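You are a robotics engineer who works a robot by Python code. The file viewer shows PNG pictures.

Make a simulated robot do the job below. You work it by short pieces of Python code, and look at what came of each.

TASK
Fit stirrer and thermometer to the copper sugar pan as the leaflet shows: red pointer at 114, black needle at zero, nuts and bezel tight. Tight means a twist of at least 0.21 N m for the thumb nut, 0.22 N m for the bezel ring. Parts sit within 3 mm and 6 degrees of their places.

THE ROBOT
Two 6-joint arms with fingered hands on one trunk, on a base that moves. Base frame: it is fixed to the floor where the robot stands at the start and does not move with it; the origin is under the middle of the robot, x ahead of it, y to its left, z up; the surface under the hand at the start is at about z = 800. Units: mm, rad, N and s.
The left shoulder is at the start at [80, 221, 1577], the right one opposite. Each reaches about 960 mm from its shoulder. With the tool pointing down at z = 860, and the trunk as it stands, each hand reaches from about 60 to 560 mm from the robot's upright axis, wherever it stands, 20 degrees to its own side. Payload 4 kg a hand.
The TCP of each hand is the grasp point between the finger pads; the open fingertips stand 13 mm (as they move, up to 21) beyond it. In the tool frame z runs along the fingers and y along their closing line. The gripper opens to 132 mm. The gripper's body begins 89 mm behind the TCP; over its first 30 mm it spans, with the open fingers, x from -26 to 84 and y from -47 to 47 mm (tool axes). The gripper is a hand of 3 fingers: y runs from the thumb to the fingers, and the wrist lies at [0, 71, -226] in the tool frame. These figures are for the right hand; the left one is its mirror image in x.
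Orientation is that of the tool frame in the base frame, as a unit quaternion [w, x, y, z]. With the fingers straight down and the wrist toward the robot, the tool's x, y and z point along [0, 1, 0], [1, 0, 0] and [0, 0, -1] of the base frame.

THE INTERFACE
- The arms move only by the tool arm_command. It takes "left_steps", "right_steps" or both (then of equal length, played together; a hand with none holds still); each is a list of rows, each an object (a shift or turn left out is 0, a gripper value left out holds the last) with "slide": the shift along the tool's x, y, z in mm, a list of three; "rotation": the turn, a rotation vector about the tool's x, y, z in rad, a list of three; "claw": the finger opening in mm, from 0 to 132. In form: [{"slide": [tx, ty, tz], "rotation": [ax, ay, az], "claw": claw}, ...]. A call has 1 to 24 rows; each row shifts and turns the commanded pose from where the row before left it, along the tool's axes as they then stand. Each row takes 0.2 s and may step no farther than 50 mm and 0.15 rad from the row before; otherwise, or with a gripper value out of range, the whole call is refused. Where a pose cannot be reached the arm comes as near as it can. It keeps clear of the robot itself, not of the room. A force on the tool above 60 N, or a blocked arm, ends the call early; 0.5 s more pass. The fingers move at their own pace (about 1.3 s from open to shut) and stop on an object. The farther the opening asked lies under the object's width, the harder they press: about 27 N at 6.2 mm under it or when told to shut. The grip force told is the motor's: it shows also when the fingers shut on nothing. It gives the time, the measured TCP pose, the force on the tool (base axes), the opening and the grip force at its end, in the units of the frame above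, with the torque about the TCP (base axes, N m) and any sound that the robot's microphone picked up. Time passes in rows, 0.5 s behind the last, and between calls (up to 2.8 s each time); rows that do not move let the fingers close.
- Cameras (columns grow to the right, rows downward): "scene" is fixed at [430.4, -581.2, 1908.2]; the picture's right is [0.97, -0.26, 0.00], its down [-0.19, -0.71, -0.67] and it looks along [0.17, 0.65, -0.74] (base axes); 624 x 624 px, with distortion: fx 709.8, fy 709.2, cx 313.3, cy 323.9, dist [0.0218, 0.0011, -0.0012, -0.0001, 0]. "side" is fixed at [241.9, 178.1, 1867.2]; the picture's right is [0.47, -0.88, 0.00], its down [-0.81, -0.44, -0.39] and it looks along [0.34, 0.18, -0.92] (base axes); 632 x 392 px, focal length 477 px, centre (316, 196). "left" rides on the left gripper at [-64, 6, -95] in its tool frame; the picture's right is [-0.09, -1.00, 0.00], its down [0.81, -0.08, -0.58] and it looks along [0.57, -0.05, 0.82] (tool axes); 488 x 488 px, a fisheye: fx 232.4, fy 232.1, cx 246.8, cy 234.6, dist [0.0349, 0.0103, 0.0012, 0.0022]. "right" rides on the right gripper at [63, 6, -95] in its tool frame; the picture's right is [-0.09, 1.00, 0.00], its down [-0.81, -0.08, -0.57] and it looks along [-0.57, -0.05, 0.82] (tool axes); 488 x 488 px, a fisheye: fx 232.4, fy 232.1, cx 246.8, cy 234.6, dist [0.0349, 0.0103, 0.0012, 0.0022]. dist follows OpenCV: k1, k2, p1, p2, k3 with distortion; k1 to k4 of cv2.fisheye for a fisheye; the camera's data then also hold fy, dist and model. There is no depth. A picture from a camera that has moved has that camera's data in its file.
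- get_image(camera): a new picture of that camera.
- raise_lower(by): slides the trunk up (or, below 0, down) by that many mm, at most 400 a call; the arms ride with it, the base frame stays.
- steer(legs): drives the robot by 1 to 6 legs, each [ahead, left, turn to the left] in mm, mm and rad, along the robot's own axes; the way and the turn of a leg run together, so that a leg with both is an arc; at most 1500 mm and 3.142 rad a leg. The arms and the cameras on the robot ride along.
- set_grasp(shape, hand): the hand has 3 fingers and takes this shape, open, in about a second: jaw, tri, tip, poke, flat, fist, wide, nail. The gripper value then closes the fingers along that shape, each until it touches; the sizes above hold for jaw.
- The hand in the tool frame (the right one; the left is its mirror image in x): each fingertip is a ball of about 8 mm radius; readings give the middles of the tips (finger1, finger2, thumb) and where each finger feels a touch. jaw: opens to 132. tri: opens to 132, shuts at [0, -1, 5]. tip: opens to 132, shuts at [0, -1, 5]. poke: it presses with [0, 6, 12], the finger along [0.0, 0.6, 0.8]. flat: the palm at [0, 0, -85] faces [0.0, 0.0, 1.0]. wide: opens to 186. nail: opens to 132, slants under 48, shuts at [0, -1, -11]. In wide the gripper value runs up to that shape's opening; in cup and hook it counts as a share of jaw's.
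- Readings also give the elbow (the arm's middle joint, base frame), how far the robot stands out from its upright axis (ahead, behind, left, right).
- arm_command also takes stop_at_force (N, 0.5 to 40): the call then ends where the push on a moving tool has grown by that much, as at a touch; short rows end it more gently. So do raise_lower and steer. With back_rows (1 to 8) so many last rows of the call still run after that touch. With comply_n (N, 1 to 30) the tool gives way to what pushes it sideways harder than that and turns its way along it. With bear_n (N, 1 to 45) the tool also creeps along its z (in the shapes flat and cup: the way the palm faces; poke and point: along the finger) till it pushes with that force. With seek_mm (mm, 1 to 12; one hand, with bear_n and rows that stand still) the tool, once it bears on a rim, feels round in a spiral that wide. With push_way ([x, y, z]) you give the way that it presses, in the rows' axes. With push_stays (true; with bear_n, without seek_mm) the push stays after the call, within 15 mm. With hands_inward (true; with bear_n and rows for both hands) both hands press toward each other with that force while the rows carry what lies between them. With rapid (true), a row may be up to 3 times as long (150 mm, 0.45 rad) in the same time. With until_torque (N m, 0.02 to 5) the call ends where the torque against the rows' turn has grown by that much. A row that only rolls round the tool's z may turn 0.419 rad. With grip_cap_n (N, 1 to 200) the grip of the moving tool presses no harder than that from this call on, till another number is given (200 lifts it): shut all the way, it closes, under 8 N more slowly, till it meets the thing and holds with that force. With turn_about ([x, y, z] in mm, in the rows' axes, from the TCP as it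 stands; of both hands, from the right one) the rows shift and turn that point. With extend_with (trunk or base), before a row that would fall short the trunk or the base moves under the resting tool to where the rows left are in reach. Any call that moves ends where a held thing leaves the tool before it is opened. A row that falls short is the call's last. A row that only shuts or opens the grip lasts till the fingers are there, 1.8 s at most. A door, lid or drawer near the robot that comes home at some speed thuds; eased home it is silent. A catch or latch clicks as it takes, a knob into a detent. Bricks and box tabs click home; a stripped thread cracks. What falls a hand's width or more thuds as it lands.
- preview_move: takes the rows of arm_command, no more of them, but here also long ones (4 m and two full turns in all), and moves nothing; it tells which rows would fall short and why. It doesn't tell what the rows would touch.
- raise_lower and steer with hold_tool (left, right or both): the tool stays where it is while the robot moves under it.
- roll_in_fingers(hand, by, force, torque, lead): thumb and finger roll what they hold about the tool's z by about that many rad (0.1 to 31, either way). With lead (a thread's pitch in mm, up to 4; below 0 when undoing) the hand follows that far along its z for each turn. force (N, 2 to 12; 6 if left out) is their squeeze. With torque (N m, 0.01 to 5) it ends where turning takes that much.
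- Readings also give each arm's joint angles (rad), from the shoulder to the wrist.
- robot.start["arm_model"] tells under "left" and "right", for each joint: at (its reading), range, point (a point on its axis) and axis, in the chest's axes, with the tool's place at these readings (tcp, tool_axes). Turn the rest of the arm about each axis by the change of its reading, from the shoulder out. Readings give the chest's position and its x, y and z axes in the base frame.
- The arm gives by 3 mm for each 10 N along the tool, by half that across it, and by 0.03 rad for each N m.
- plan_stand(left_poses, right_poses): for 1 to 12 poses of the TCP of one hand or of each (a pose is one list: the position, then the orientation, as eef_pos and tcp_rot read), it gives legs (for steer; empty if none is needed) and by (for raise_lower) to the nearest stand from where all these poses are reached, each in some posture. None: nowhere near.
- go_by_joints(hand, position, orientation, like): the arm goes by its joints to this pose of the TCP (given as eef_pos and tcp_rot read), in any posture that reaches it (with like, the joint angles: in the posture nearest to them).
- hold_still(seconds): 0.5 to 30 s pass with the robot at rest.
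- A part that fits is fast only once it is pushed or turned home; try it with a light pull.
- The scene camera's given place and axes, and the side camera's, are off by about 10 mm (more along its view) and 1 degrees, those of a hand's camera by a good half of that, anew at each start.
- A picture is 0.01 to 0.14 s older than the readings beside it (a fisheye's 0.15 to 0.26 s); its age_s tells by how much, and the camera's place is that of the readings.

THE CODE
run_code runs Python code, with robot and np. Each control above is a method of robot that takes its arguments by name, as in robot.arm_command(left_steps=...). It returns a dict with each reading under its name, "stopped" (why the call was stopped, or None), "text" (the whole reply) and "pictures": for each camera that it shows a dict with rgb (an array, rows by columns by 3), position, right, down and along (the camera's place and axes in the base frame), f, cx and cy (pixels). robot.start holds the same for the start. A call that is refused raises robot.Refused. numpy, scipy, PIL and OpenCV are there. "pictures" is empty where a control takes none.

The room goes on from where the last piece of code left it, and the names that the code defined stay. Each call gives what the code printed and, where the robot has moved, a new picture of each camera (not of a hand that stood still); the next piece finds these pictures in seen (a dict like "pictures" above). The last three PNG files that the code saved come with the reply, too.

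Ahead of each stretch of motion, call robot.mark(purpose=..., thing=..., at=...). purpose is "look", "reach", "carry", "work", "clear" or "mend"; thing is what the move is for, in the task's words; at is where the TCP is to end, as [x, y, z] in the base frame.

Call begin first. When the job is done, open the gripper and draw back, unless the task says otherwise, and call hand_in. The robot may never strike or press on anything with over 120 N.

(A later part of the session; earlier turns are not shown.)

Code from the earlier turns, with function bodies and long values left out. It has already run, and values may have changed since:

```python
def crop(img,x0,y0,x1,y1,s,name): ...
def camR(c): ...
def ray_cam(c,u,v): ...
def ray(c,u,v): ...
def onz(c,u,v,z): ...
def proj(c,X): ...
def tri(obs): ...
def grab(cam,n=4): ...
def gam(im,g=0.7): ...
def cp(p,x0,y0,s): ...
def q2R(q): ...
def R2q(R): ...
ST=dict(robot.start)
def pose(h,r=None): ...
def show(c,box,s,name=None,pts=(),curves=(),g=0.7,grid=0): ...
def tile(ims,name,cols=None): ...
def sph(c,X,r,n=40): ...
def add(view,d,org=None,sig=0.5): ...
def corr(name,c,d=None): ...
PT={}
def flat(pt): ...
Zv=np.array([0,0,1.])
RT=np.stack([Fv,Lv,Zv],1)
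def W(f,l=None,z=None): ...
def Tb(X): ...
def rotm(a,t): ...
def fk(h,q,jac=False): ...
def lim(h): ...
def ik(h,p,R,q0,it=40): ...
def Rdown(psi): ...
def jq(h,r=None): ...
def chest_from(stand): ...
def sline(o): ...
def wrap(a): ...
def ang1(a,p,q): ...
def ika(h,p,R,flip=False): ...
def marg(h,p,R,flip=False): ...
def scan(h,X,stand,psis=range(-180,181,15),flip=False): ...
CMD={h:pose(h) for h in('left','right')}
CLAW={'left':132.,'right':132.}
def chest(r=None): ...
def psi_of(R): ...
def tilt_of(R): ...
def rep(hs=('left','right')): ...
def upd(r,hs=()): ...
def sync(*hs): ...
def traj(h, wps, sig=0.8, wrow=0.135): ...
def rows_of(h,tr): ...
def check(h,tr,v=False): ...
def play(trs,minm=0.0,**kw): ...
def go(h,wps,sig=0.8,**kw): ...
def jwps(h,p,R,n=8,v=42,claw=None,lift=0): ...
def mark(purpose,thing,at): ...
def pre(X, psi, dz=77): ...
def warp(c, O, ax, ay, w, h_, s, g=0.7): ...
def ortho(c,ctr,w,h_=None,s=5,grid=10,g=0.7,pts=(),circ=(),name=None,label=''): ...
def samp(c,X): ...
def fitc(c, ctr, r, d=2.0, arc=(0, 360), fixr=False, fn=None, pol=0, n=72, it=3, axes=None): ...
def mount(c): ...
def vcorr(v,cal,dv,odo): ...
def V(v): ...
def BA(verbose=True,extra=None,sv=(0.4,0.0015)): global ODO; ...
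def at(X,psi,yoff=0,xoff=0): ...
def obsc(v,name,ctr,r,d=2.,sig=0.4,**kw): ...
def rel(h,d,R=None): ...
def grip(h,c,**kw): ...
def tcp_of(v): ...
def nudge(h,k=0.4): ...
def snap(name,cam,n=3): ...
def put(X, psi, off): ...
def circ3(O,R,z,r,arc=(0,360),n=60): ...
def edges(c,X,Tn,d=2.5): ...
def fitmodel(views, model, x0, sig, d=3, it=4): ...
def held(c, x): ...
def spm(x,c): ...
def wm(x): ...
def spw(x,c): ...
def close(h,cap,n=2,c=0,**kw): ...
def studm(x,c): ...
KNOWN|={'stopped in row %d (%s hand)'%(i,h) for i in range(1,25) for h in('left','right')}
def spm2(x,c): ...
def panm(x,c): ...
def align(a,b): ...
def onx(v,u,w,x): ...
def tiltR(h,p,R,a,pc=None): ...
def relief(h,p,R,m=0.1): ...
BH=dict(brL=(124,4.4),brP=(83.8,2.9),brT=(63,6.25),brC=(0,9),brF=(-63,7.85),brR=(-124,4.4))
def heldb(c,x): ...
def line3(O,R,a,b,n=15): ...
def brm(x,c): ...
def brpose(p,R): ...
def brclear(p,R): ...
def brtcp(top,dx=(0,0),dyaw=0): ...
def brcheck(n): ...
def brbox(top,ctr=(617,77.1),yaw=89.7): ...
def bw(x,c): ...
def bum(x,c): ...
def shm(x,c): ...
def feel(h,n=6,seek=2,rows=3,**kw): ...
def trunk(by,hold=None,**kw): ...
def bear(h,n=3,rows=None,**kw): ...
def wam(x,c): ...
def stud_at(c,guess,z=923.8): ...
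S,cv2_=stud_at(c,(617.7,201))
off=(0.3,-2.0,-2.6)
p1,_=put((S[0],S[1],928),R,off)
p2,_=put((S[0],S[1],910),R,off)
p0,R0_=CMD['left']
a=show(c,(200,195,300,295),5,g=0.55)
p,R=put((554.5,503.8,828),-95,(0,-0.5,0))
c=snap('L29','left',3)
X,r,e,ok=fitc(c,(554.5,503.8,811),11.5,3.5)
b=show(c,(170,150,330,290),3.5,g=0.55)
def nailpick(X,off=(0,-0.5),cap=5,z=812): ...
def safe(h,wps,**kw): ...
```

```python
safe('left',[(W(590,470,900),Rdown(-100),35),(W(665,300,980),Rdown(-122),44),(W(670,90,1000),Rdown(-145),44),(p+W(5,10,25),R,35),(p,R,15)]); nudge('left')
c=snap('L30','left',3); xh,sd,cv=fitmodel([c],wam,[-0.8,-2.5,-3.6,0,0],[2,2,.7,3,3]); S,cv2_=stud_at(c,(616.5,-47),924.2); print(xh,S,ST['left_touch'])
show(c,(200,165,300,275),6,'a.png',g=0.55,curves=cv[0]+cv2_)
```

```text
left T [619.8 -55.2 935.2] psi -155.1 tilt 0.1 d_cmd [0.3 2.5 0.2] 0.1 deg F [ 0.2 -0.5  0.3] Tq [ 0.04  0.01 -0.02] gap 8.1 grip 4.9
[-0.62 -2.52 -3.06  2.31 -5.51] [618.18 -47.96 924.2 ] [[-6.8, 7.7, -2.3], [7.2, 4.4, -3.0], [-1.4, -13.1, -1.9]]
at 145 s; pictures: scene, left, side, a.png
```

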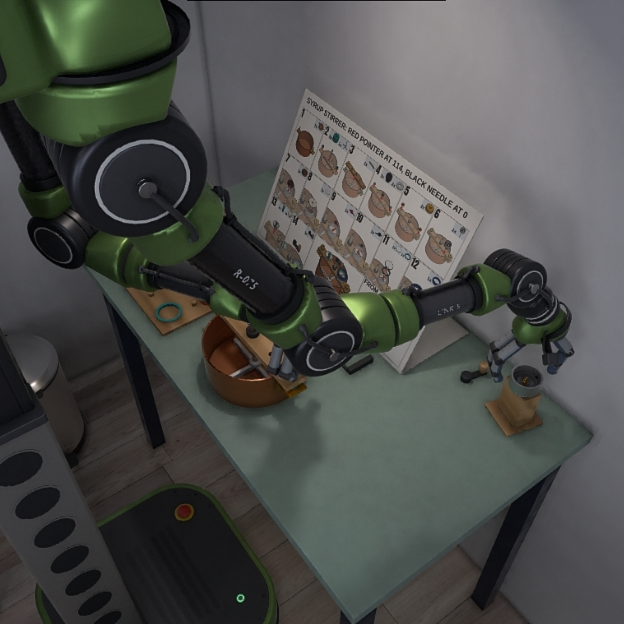

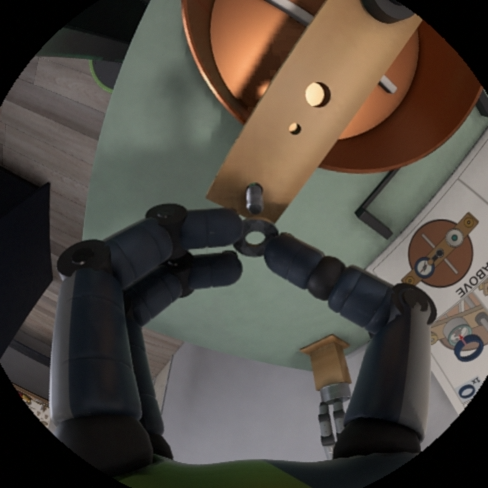

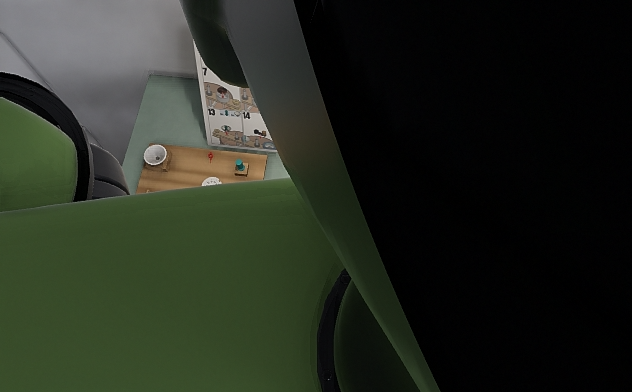

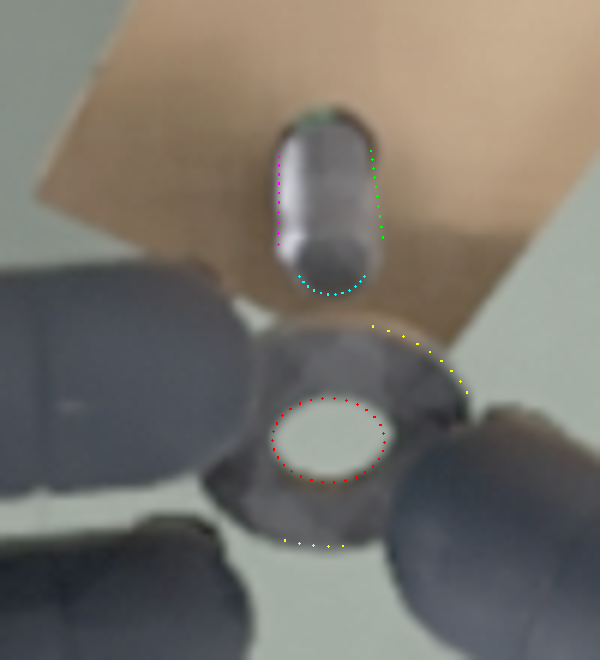

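```python
R=CMD['left'][1]; off=(-0.3,-2.8,-2.4)
p1,_=put((S[0],S[1],928),R,off); p2,_=put((S[0],S[1],910),R,off)
r=go('left',[(p1,R,8),(p2,R,5)],sig=0.35,stop_at_force=3); print(ST['left_touch'])
c=snap('L31','left',2); a=show(c,(200,195,300,295),5,g=0.55)
if not r['stopped']:
    mark('clear','washer',p2+Zv*30); grip('left',33); c=snap('L32','left',2); tile([a,show(c,(200,195,300,295),5,g=0.55)],'a.png')
else: a.save('a.png')
ims=[]
for v,k in(('L3','n2'),('L7','n1'),('L14','n2'),('L21','n1'),('L29','n2'),('L6','n1')):
    c=V(v); m=proj(c,PT[k]); ims.append(show(c,(m[0]-35,m[1]-35,m[0]+35,m[1]+35),5,g=0.6))
tile(ims,'b.png',3)
```

```text
left T [615.7 -49.8 907. ] psi -155.2 tilt 0.1 d_cmd [-0.1 -0.4 -0.6] 0.2 deg F [ 0.4 -0.6 -0.4] Tq [0.01 0.02 0.  ] gap 8.1 grip 4.9
[[-7.3, 6.9, -2.6], [7.0, 5.2, -2.3], [-2.9, -13.4, -2.1]]
left T [615.6 -49.6 906.9] psi -155.1 tilt 0.1 d_cmd [-0.1 -0.2 -0.7] 0.1 deg F [ 1.  -0.2  0. ] Tq [0.01 0.01 0.01] gap 31.9 grip 0.1
[[-12.5, 24.8, -9.7], [12.9, 25.2, -9.3], [0.2, -25.3, -10.5]]
at 148 s; pictures: scene, left, side, a.png, b.png
```

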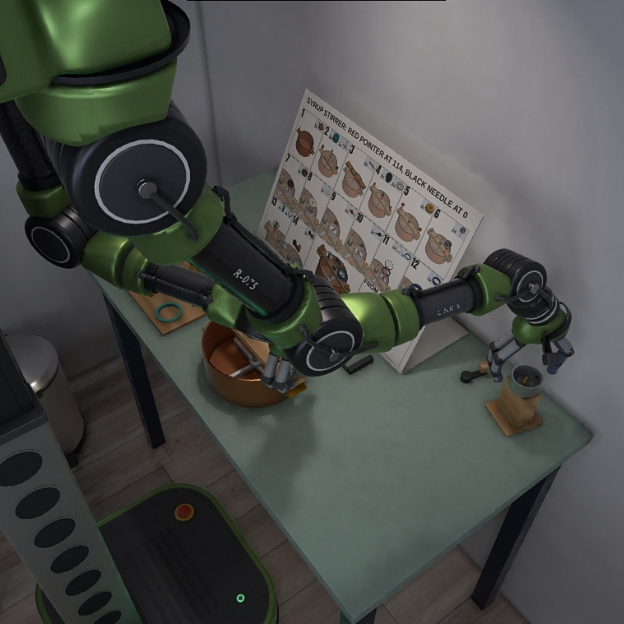

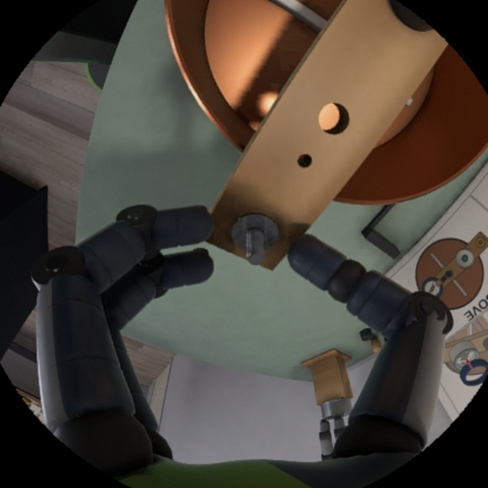

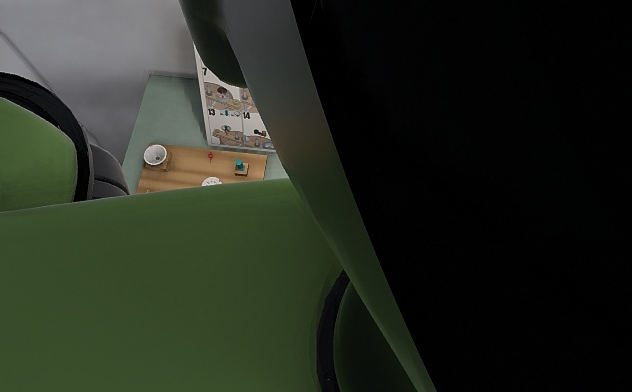

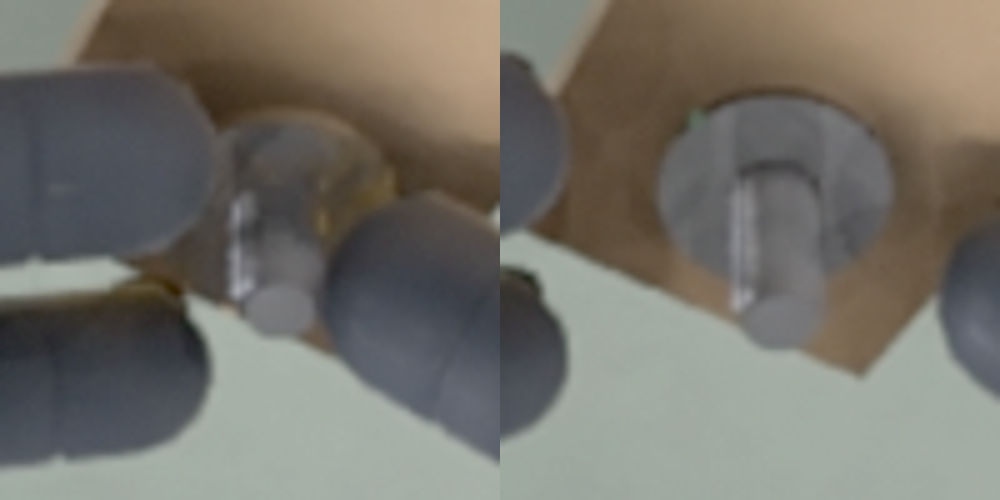

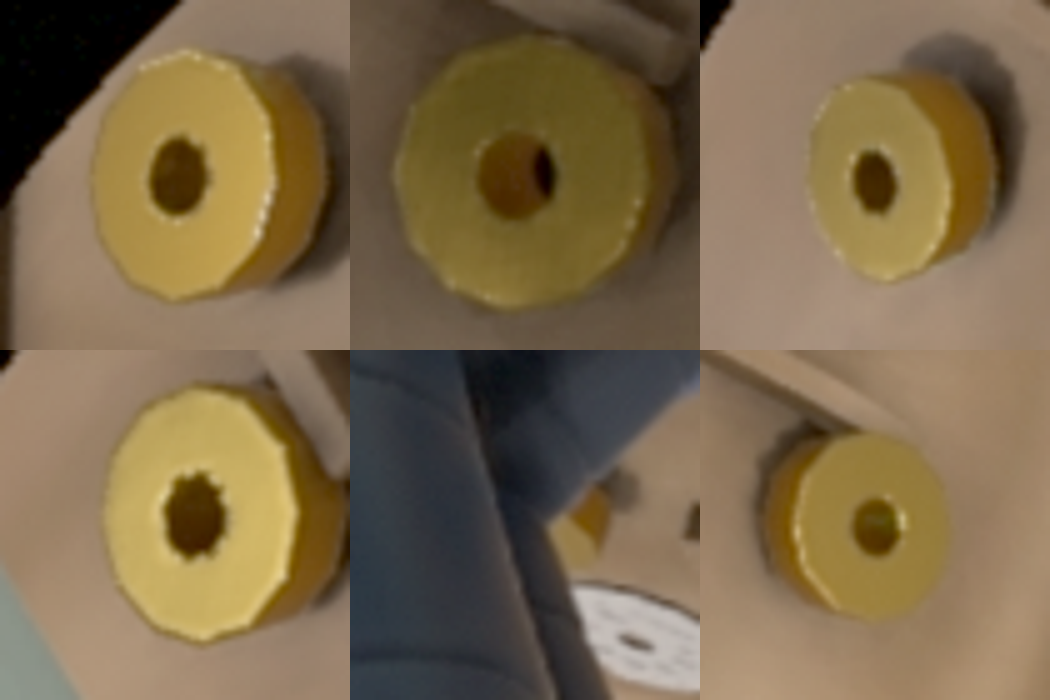

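```python
p0,R0_=CMD['left']; mark('reach','thumb nut',W(701,301,826.5))
safe('left',[(p0+Zv*35,R0_,22),(W(680,30,990),Rdown(-150),40),(W(690,200,975),Rdown(-148),40)])
r=upd(robot.set_grasp(shape='tip',hand='left')); CLAW['left']=132
p,R=put((701.2,301.3,850),-148,(0,1,0))
safe('left',[(p+W(-3,-15,65),R,24,60),(p+Zv*25,R,14,44),(p,R,12,44)]); nudge('left')
c=snap('L33','left',3)
def nw(x,c): O,R=wm(x); return [circ3(O,R,0,x[4],n=30),circ3(O,R,0,x[5],(-180,180)),circ3(O,R,-x[3],x[5],(90,160))]
x,sd,cv=fitmodel([c],nw,[701.2,301.3,823.8,9,4,13.5],[2,2,.5,3,.5,.5]); print(x,sd,ST['left_fingertips']); xn=x.copy()
show(c,(170,150,330,280),5,'a.png',g=0.55,curves=cv[0])
```

```text
left T [690.8 200.2 974.1] psi -148.3 tilt 0.1 d_cmd [ 0.8  0.2 -0.9] 0.3 deg F [ 0.1  0.7 -0.8] Tq [0.   0.01 0.  ] gap 31.9 grip 0.0
left T [701.  301.1 849.5] psi -148.3 tilt 0.0 d_cmd [-1.1 -0.7 -0.5] 0.3 deg F [-0.3 -0.2 -0.6] Tq [ 0.    0.   -0.03] gap 43.5 grip 0.1
[699.45 301.37 823.78   9.27   4.22  13.58] [0.17 0.22 0.49 0.4  0.08 0.08] [[-12.3, 29.7, 5.5], [12.2, 30.0, 4.6], [0.2, -30.4, 3.9]]
at 155 s; pictures: scene, left, side, a.png
```

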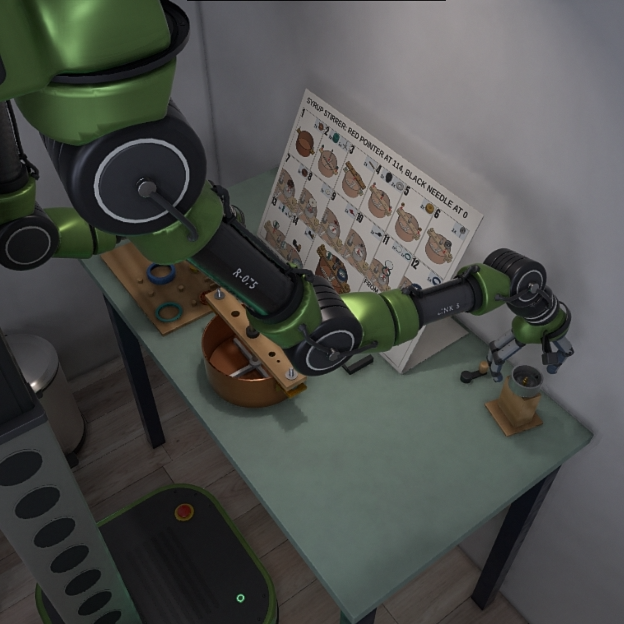

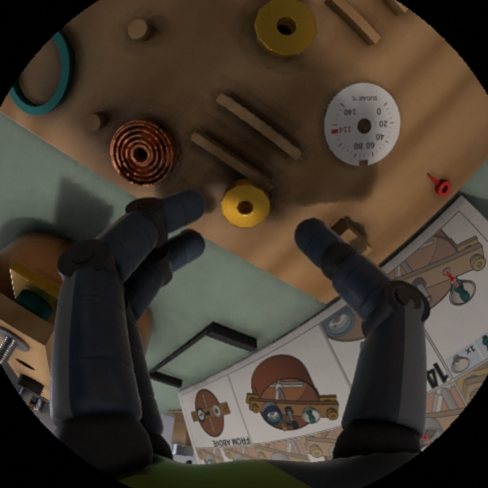

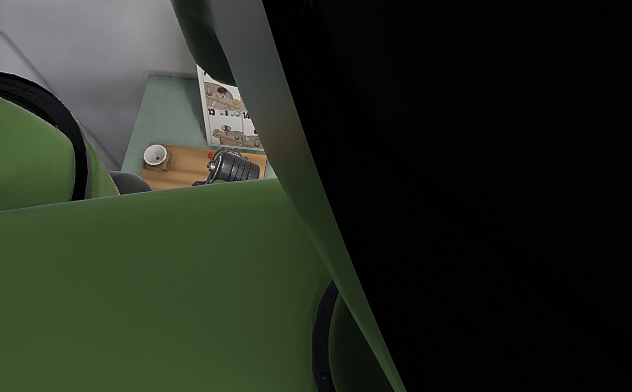

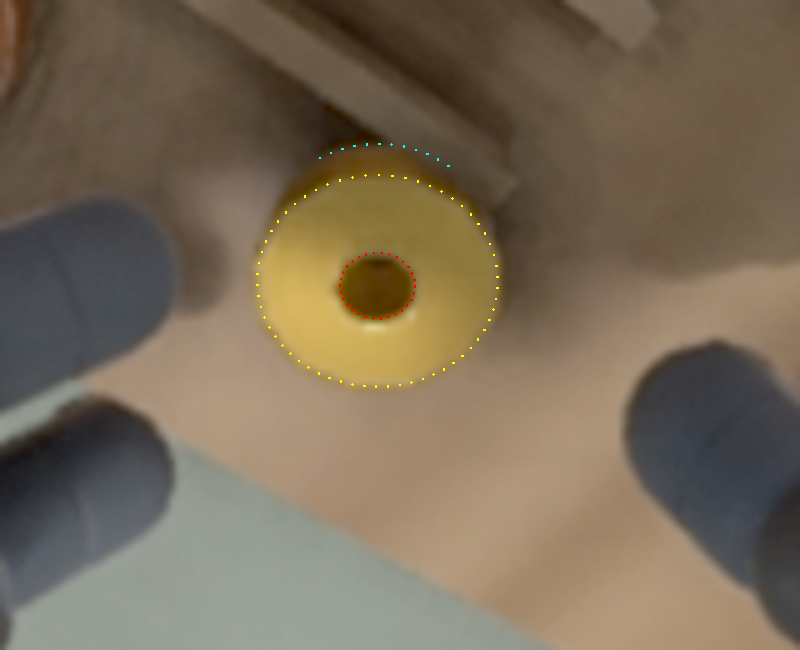

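```python
p,R=put(xn[:3],CMD['left'][1],(0,0.2,2.3)); go('left',[(p,R,10)],sig=0.55)
close('left',10,n=3)
def num(x,c):
    O,R=held(c,x); return [circ3(O,R,0,4.25,n=30),circ3(O,R,0,13.55,[(-15,10),(170,250)]),circ3(O,R,9.2,13.55,(170,235))]
c=snap('L34','left',2); x,sd,cv=fitmodel([c],num,[0,0.2,2,0,0],[3,3,1.5,3,3]); print(x,sd)
if ST['left_finger_gap']>10:
    p0,R0_=CMD['left']; p,R=put((617.9,201,924+15+16),-110,(-12,0,2)); mark('carry','thumb nut',W(617.9,201,937))
    safe('left',[(p0+Zv*35,R0_,22),(W(675,265,945),Rdown(-132),35),(p+Zv*12,R,25),(p,R,15)])
    nudge('left'); c=snap('L35','left'); print(ST['left_fingertips'],ST['left_touch'])
    xh,sd,cv=fitmodel([c],num,x,[2,2,1.5,3,3]); S,cv2_=stud_at(c,(617.9,201)); print(xh,sd,S)
    show(c,(195,140,300,270),6,'a.png',curves=cv[0]+cv2_,g=0.6)
```

```text
left T [700.4 300.4 828.1] psi -148.3 tilt 0.0 d_cmd [ 0.8 -1.1  2. ] 0.2 deg F [0.4 0.6 0.4] Tq [-0.02  0.01 -0.01] gap 43.5 grip 0.0
left T [700.5 301.4 827. ] psi -148.3 tilt 0.0 d_cmd [ 0.9 -0.   0.9] 0.2 deg F [-0.5 -1.3 -0.1] Tq [0.01 0.01 0.03] gap 19.6 grip 9.3
[[-12.7, 16.9, 4.4], [12.7, 19.5, 5.0], [-0.3, -18.7, 3.7]] [[-8.4, 11.0, 5.2], [9.4, 12.6, 4.7], [1.2, -11.0, 4.3]]
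[ 0.25  1.36  0.31 -0.42 -1.19] [0.28 0.08 0.45 1.31 0.63]
left T [628.8 197.4 957.6] psi -110.2 tilt 0.3 d_cmd [-0.3  0.5  0.6] 0.3 deg F [-0.6 -0.5 -0.1] Tq [-0.01  0.01 -0.03] gap 19.3 grip 9.0
[[-12.7, 16.9, 4.4], [12.5, 17.9, 5.1], [-0.3, -18.7, 3.7]] [[-7.4, 11.3, 5.4], [8.4, 13.3, 4.6], [1.1, -11.8, 3.9]]
[ 1.47  1.02  1.94 -1.18  0.03] [0.31 0.08 0.48 1.32 0.67] [615.56 199.94 923.8 ]
at 161 s; pictures: scene, left, side, a.png
```

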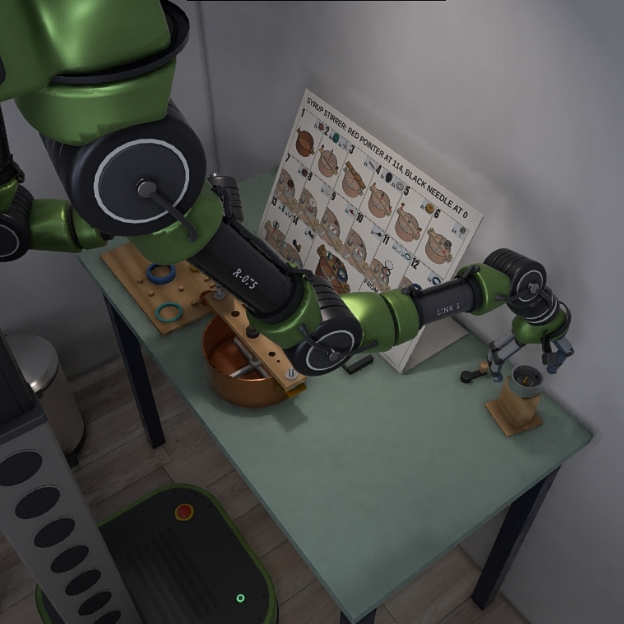

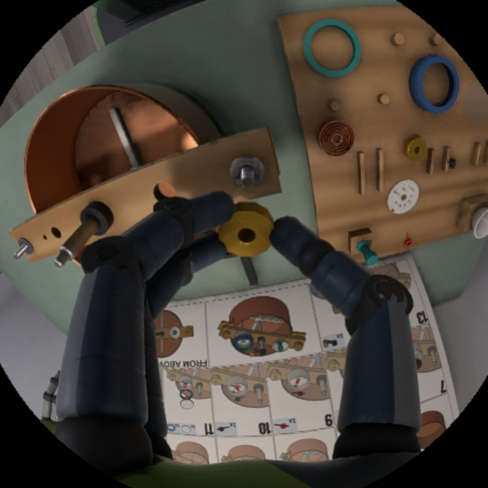

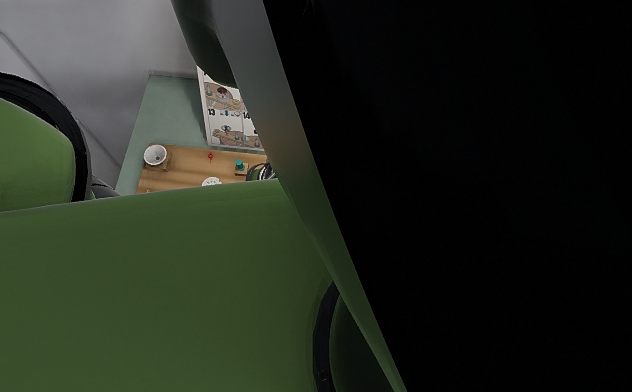

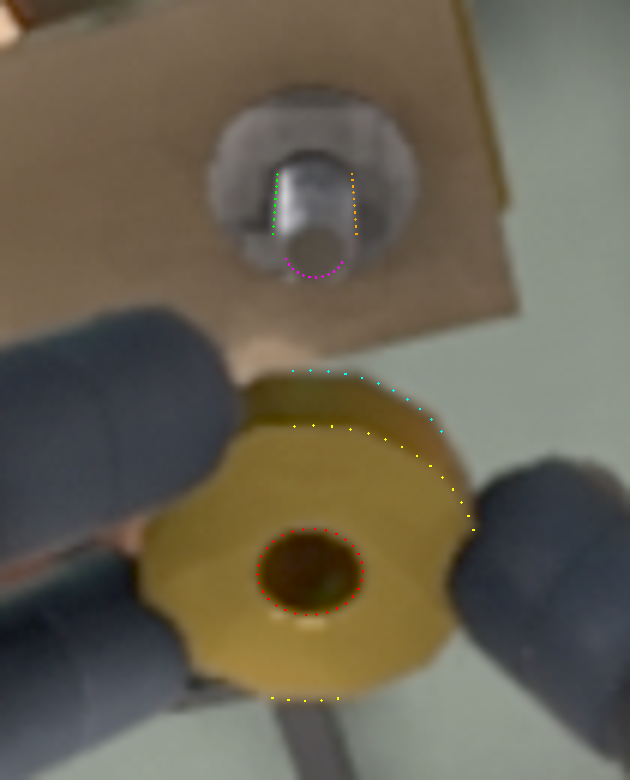

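```python
c=V('L35'); print([ (k,(fitc(c,Tb(PT[k]),r0,3)[0]-Tb(PT[k])).round(1)) for k,r0 in(('gask',22.3),('n2',4),('bez',23.6))],fitc(c,(616,200,907),11.5,3))
R=CMD['left'][1]; off=(1.2,1.25,16.5)
p1,_=put((S[0]+0.2,S[1],928),R,off); p2,_=put((S[0]+0.2,S[1],910),R,off)
r=go('left',[(p1,R,8),(p2,R,3)],sig=0.35,stop_at_force=3); print(ST['left_touch'])
c=snap('L36','left',2); xh,sd,cv=fitmodel([c],num,xh,[2,2,1.5,3,3]); O,Rn=held(c,xh); print(xh,Tb(O)); show(c,(195,160,300,270),5,'a.png',g=0.55,curves=cv[0])
```

```text
[('gask', array([-1.8, -2.2,  0. ])), ('n2', array([-2.7, -2.4,  0. ])), ('bez', array([-2.5, -1.8,  0. ]))] (array([614.85, 199.81, 907.  ]), np.float64(10.859332654455686), 0.2434279535190037, np.float64(1.0))
STOPPED: stopped in row 7 (left hand): the force on the tool changed by as much as was asked; the commanded pose now lies on the row's line, as far along as the tool got
left T [614.5 201.6 940.5] psi -110.3 tilt 0.3 d_cmd [0. 0. 0.] 0.0 deg F [-0.4 -0.5  0.7] Tq [-0.03 -0.04 -0.02] gap 19.5 grip 9.7
[[-8.2, 11.4, 4.9], [9.1, 13.4, 4.6], [0.6, -11.5, 3.9]]
[ 1.73  0.96  2.25 -1.97  0.13] [615.75 200.09 938.26]
at 163 s; pictures: scene, left, side, a.png
```

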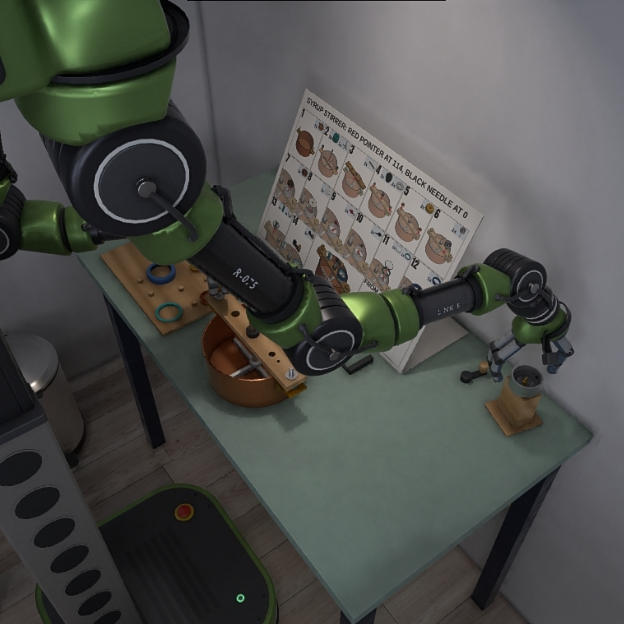

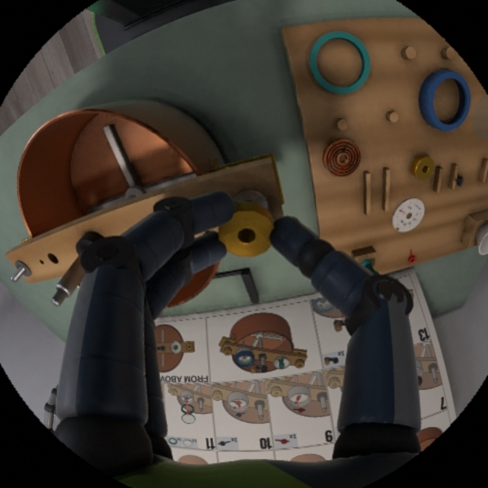

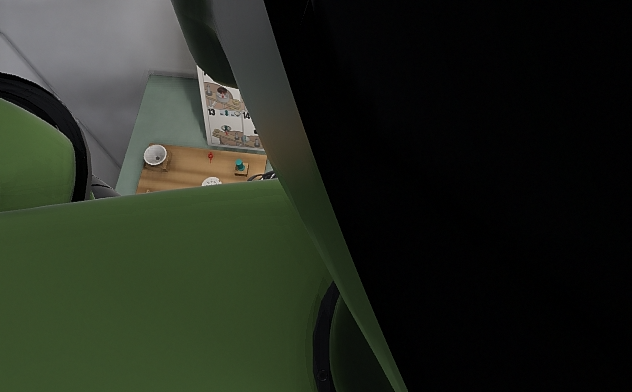

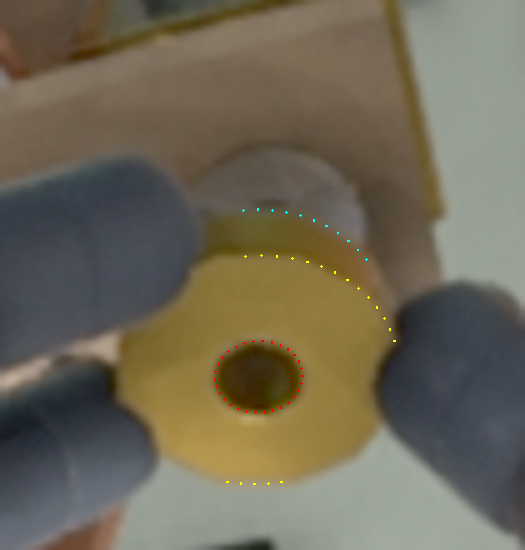

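```python
print(ST["left joints allow a turn about the tool's z of"])
mark('work','thumb nut',W(617,201,924))
def turn(h,ang,about,n=None,step=0.2,**kw):
    n=n or int(np.ceil(abs(ang)/step)); rows=[{'rotation':[0,0,ang/n]} for i in range(n)]
    p0,R0_=CMD[h]; a=np.array(about,float)
    r=upd(robot.arm_command(**{h+'_steps':rows+[{}]},turn_about=[float(x) for x in a],**kw))
    if r['stopped']: sync(h)
    else:
        R1=R0_@rotm(Zv,ang); p1=p0+R0_@a-R1@a
        if 'bear_n' in kw: p1[2]=pose(h)[0][2]
        CMD[h]=(p1,R1)
    rep((h,)); print(ST[h+'_fingertips'],r.get(h+'_touch')); return r
r=turn('left',1.3,(1.5,1.1,0),bear_n=3)
c=snap('L37','left',2); xh,sd,cv=fitmodel([c],num,xh,[2,2,1.5,3,3]); O,Rn=held(c,xh); print(xh,Tb(O),ST["left joints allow a turn about the tool's z of"]); show(c,(195,160,300,270),5,'a.png',g=0.55,curves=cv[0])
```

```text
[1.222, -0.524]
left T [617.5 201.7 939.8] psi 175.5 tilt 0.3 d_cmd [0.8 0.2 0. ] 0.4 deg F [-0.1  1.  -0.2] Tq [ 0.01 -0.03  0.04] gap 19.5 grip 9.5
[[-12.7, 16.9, 4.4], [12.5, 17.9, 5.1], [-0.3, -18.7, 3.7]] [[-7.3, 11.7, 5.6], [8.5, 13.4, 5.0], [1.1, -12.2, 3.9]]
[ 1.27  1.11  1.44 -1.71 -1.62] [615.5  200.27 938.37] [0.0, -1.745]
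at 165 s; pictures: scene, left, side, a.png
```

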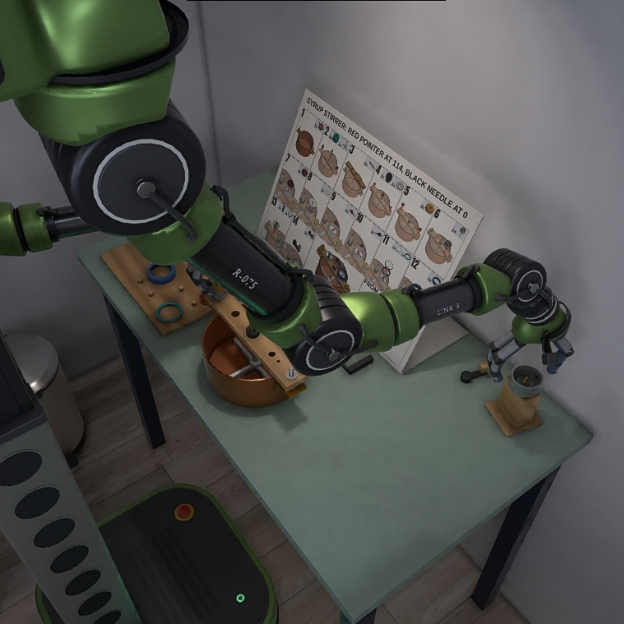

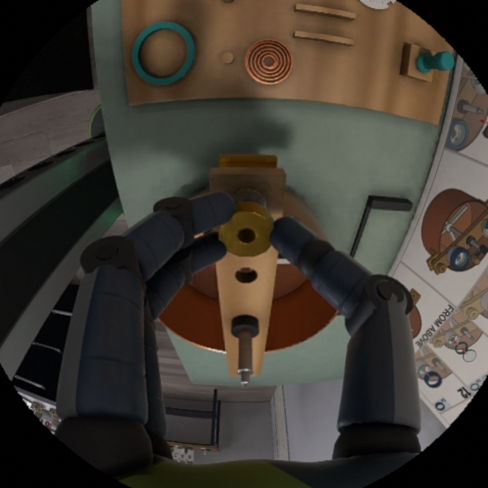

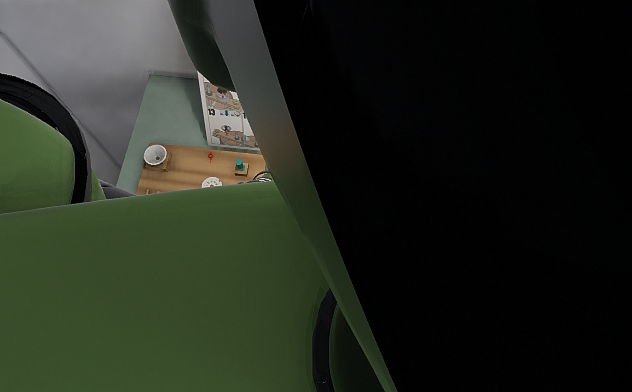

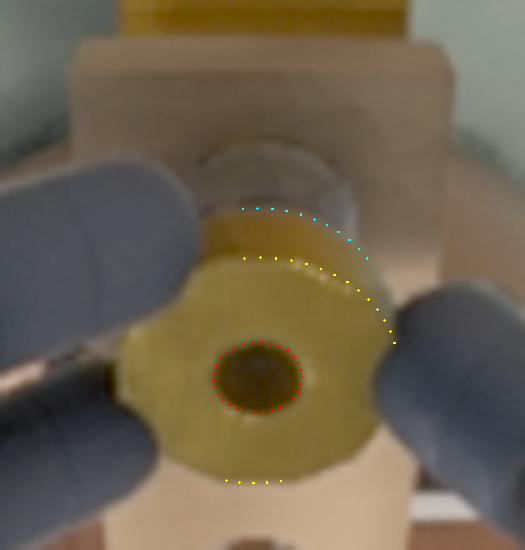

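```python
def brw(x,c,holes=('brF',),edges=((70,138),),end=True):
    # bridge in the room: x = left stud (f,l), top z, yaw offset; frame x toward the left end
    B=RT@rotm(Zv,np.radians(89.7+x[3])); O=W(x[0],x[1],x[2])-B[:,0]*124
    out=[circ3(O-B[:,0]*BH[k][0],B,0,BH[k][1],n=30) for k in holes]
    for a,b in edges:
        for s in(22,-22): out.append(line3(O,B,(a,s,0),(b,s,0),10))
    return out
c=V('L37'); x,sd,cv=fitmodel([c],lambda x,c:brw(x,c,edges=((20,80),(122,140)))+[circ3(W(x[0],x[1],x[2]+1.6),RT,0,11.4,(50,130))],[616,200,905.3,0],[2,2,2,1]); print(x,sd)
show(c,(195,160,300,310),5,'a.png',g=0.55,curves=cv[0])
p0,R=CMD['left']; r=go('left',[(p0+Zv*3,R,1)],sig=0.1,stop_at_force=3); print(r.get('left_mean force'))
```

```text
[615.68 199.58 904.47  -0.12] [0.09 0.2  0.28 0.11]
left T [616.9 201.6 942.4] psi 175.6 tilt 0.4 d_cmd [ 0.2  0.1 -0.4] 0.4 deg F [ 0.4 -0.7  0.3] Tq [0.   0.01 0.04] gap 19.3 grip 9.4
None
at 166 s; pictures: scene, left, side, a.png
```

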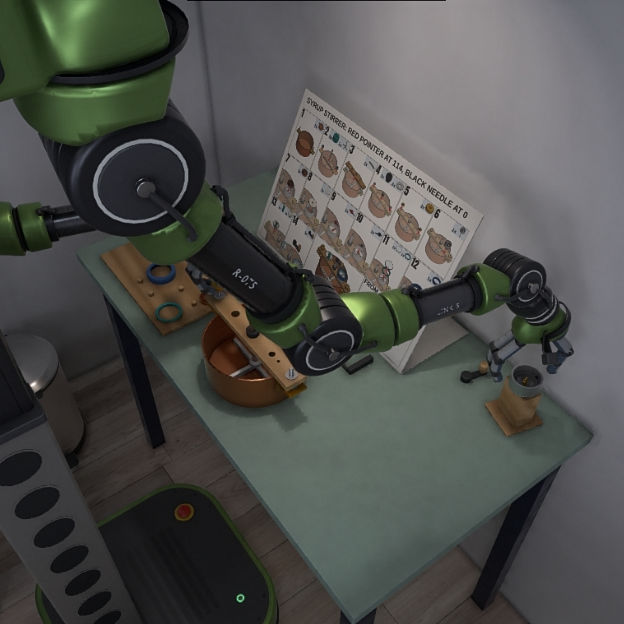

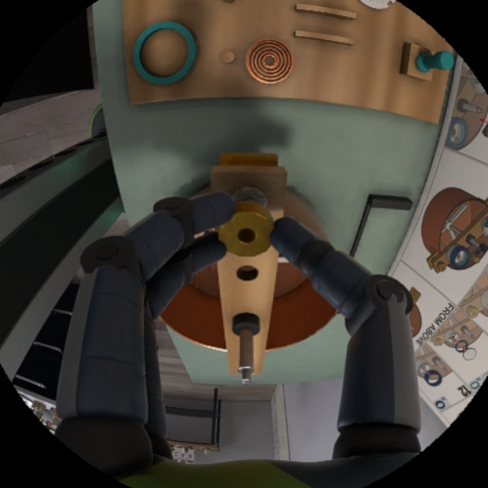

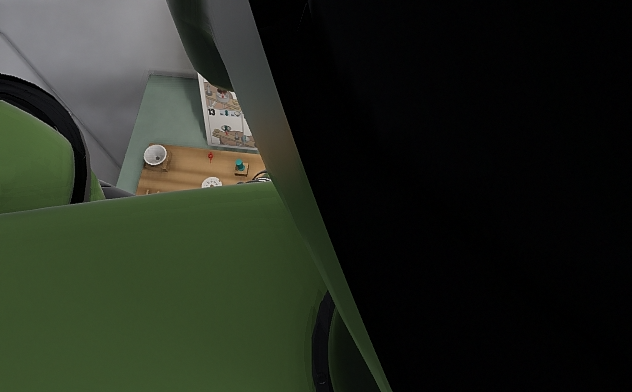

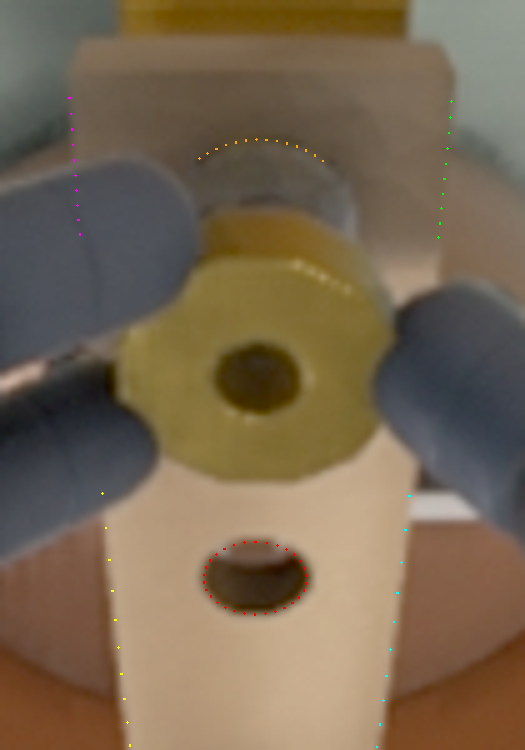

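```python
mark('work','thumb nut',W(617,201,924))
off=np.array([1.3,1.1,16.3]); p0,R0_=CMD['left']; wp=[]
for ps in np.linspace(-184.5,-95,6)[1:]:
    p,R=put((615.7,199.7,926),ps,off); wp.append((p,R,5))
go('left',wp,sig=0.5,); 
c=snap('L38','left',2); xh,sd,cv=fitmodel([c],num,xh,[2,2,1.5,3,3]); O,Rn=held(c,xh); print(xh,Tb(O))
x,sd,cv2_=fitmodel([c],lambda x,c:brw(x,c,holes=(),edges=())+[line3(W(x[0],x[1],x[2]),RT@rotm(Zv,np.radians(89.7)),*ab) for ab in(((-40,22,0),(14,22,0)),((18,20,0),(18,0,0)))]+[circ3(W(x[0],x[1],x[2]+1.6),RT,0,11.4,(140,220))],[616,200,904.5,0],[2,2,.3,1]); print(x,sd)
show(c,(195,150,310,270),5,'a.png',g=0.55,curves=cv[0]+cv2_[0])
r=feel('left',5,2); print(r['text'])
```

```text
left T [614.8 200.6 942.1] psi -94.9 tilt 0.5 d_cmd [ 0.3 -0.3 -0.2] 0.5 deg F [-1.5 -0.6 -0.3] Tq [-0.01  0.04 -0.01] gap 19.3 grip 10.3
[ 1.49  0.99  1.99 -2.45 -0.38] [615.9  199.79 940.31]
[617.37 202.43 904.63   0.  ] [0.15 0.1  0.3  1.  ]
STOPPED: stopped in row 3 (left hand): it sank and bears again, or is held from two sides; the commanded pose is now the measured one
extra {'the left tool went since the first touch': [0.6, 2.2, -13.0]}
moved [  1.58   1.76 -15.  ]
left T [616.1 202.7 927.3] psi -94.9 tilt 0.4 d_cmd [0. 0. 0.] 0.0 deg F [-2.3  0.3  2.2] Tq [-0.01  0.    0.01] gap 19.2 grip 10.2
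clock: 173.9
clock: 173.9
left_eef_pos: [495.3, 418.7, 927.3]
left_tcp_rot: [-0.003, 0.989, 0.149, -0.002]
left_wrist_force: [-2.2, -0.6, 2.2]
left_mean force: [-0.32, 0.22, 1.48]
left_wrist_torque: [-0.01, 0.0, 0.01]
left_finger_gap: 19.2
left_grip_force: 10.2
left_shape: tip
left_fingertips: [[-12.7, 16.9, 4.4], [12.5, 17.9, 5.1], [-0.3, -18.7, 3.7]]
left_touch: [[-8.1, 10.6, 5.2], [9.1, 12.3, 4.9], [1.5, -12.4, 3.9]]
left_joint angles: [-0.473, -0.257, 0.0, 1.845, -0.667, -1.838, -1.274]
left_elbow: [173.6, 382.9, 1184.3]
right_eef_pos: [980.7, 73.1, 942.3]
right_tcp_rot: [-0.003, -0.641, 0.767, 0.0]
right_wrist_force: [-0.8, 0.9, 0.3]
right_mean force: [-0.07, 0.06, 0.1]
right_wrist_torque: [0.01, 0.01, -0.02]
right_finger_gap: 81.2
right_grip_force: 0.1
right_shape: jaw
right_fingertips: [[11.8, 47.3, 4.7], [-11.3, 48.4, 5.3], [0.2, -50.4, 3.8]]
right_joint angles: [0.15, 0.426, 0.0, 1.073, -0.337, -0.873, -2.606]
right_elbow: [581.0, 8.1, 1230.6]
left joints allow a turn about the tool's z of: [1.571, -0.175]
the left tool went since the first touch: [0.6, 2.2, -13.0]
trunk travel left (down, up): [-810.0, 30.0]
robot x, y, heading: [240.6, 142.5, 0.369]
stands out: [734.0, 290.0, 317.0, 415.0]
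chest position: [241.5, 143.6, 1557.9]
chest axes: [[0.9305, 0.3663, -0.0017], [-0.3663, 0.9305, 0.0004], [0.0017, 0.0003, 1.0]]
stopped in row 3 (left hand): it sank and bears again, or is held from two sides; the commanded pose is now the measured one
at 174 s; pictures: scene, left, side, a.png
```

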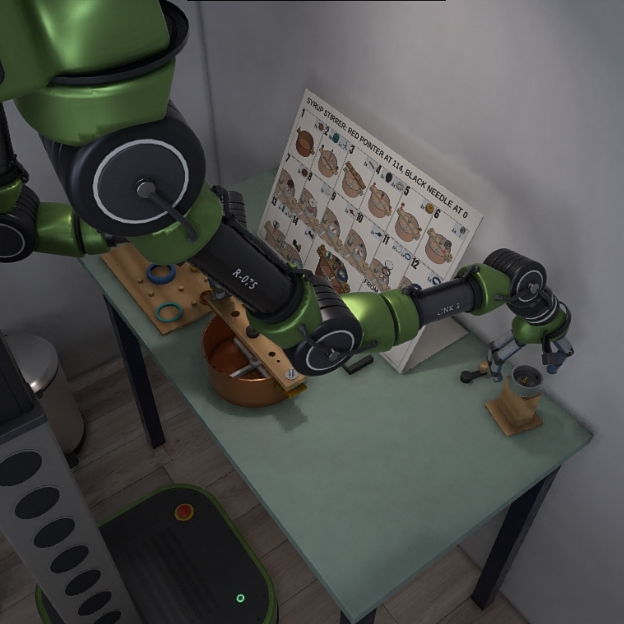

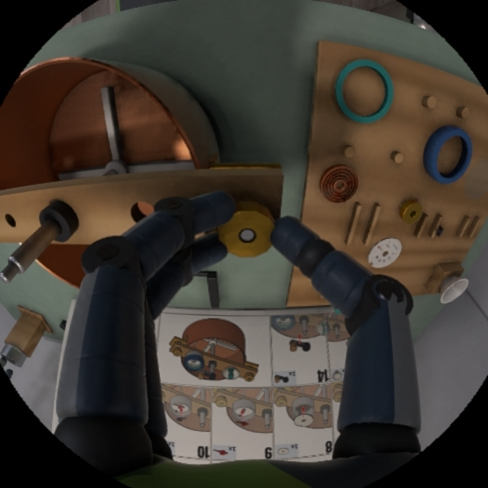

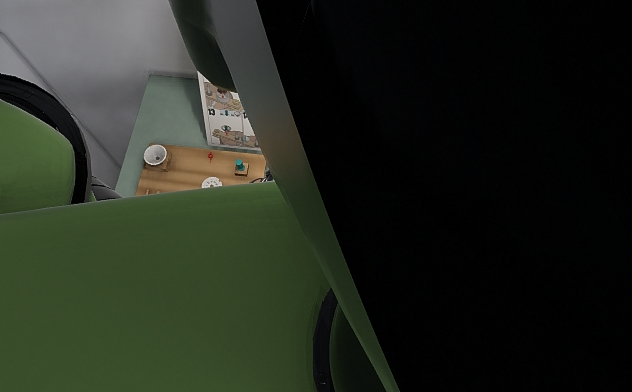

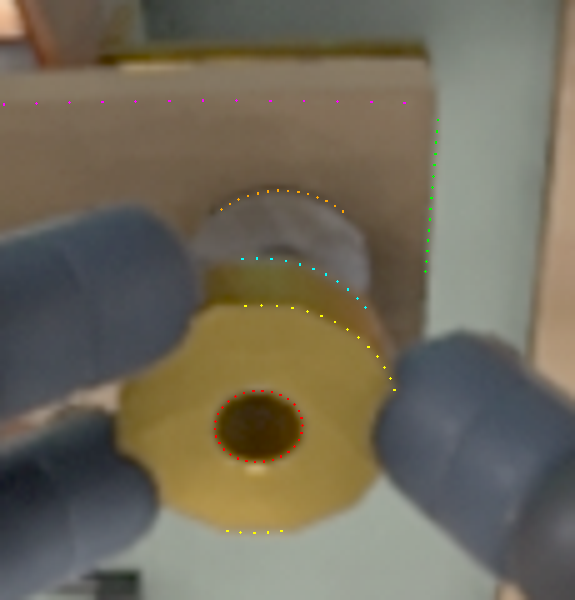

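```python
KNOWN|={'the left tool went since the first touch','the right tool went since the first touch'}
def nutz(name,guess,x0=None):
    c=snap(name,'left',3); p,R=CMD['left']; g=(W(guess)-p)@R
    m=lambda x,c:(lambda O,R:[circ3(O,R,0,13.55,[(-60,20),(150,250)]),circ3(O,R,9.2,13.55,(170,230))])(*held(c,x))
    x,sd,cv=fitmodel([c],m,[g[0],g[1],g[2],0,0],[1,1,2,.3,.3]); O,_=held(c,x); print('nut tool',x[:3],'room',Tb(O)); return c,cv
r=upd(robot.roll_in_fingers(hand='left',by=6.3,force=8,torque=0.28,lead=1.25)); sync('left'); rep(('left',)); print([l for l in r['text'].split('\n') if not l.startswith(('right_','left_','chest','trunk','robot','stands'))]); print(ST['left_fingertips'])
c,cv=nutz('L39',(617.5,201.5,924)); show(c,(195,150,310,280),5,'a.png',g=0.55,curves=cv[0])
```

```text
extra {'fingers rolled': 6.283, 'strokes': 6}
left T [618.3 200.5 925.6] psi -164.7 tilt 0.4 d_cmd [0. 0. 0.] 0.0 deg F [ 0.3  0.1 -0.5] Tq [ 0.01  0.04 -0.01] gap 27.4 grip 0.1
['clock: 218.2', 'fingers rolled: 6.283', 'strokes: 6']
[[-12.2, 22.0, 5.2], [12.3, 22.0, 5.9], [-0.4, -23.1, 4.6]]
nut tool [-0.89  0.55 -0.58] room [617.56 201.18 926.19]
at 218 s; pictures: scene, left, side, a.png
```

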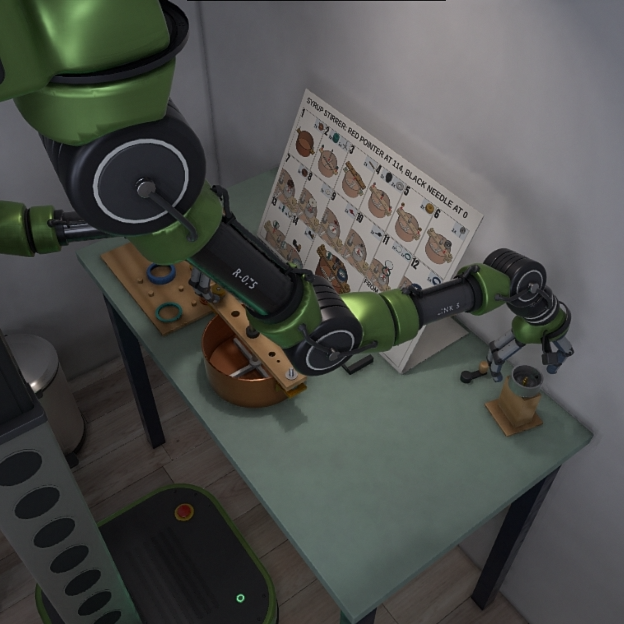

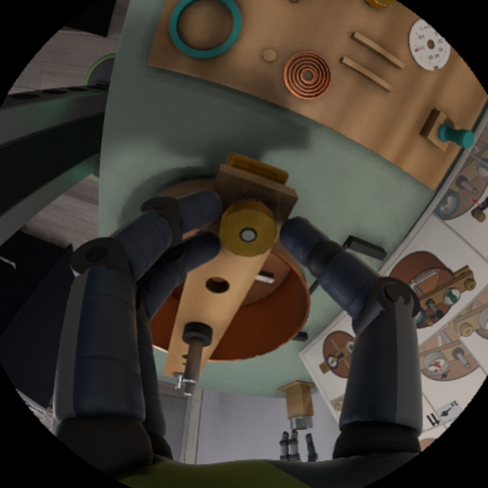

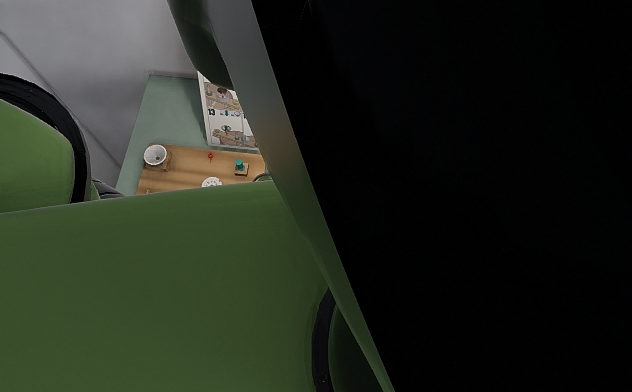

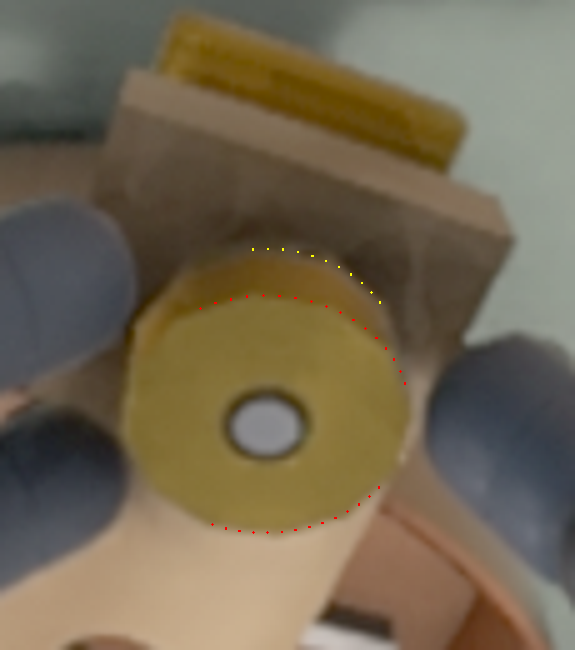

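```python
KNOWN|={'fingers rolled','strokes'}
def roll(h,by,torque,lead,force=8):
    r=upd(robot.roll_in_fingers(hand=h,by=by,force=force,torque=torque,lead=lead)); sync(h); rep((h,)); CLAW[h]=ST[h+'_finger_gap']
    print([l for l in r['text'].split('\n') if not l.startswith(('right_','left_','chest','trunk','robot','stands'))]); return r
r=roll('left',19,0.28,1.25)
c,cv=nutz('L40',(617.5,201.2,923)); show(c,(195,150,310,280),5,'a.png',g=0.55,curves=cv[0])
```

```text
left T [618.2 200.8 922.2] psi -164.9 tilt 1.2 d_cmd [0. 0. 0.] 0.0 deg F [ 0.4 -0.1 -0.2] Tq [-0.02  0.04  0.01] gap 26.4 grip 0.0
['clock: 290.8', 'fingers rolled: 8.378', 'strokes: 9']
nut tool [-1.63  0.22 -1.9 ] room [617.65 202.33 924.12]
at 291 s; pictures: scene, left, side, a.png
```

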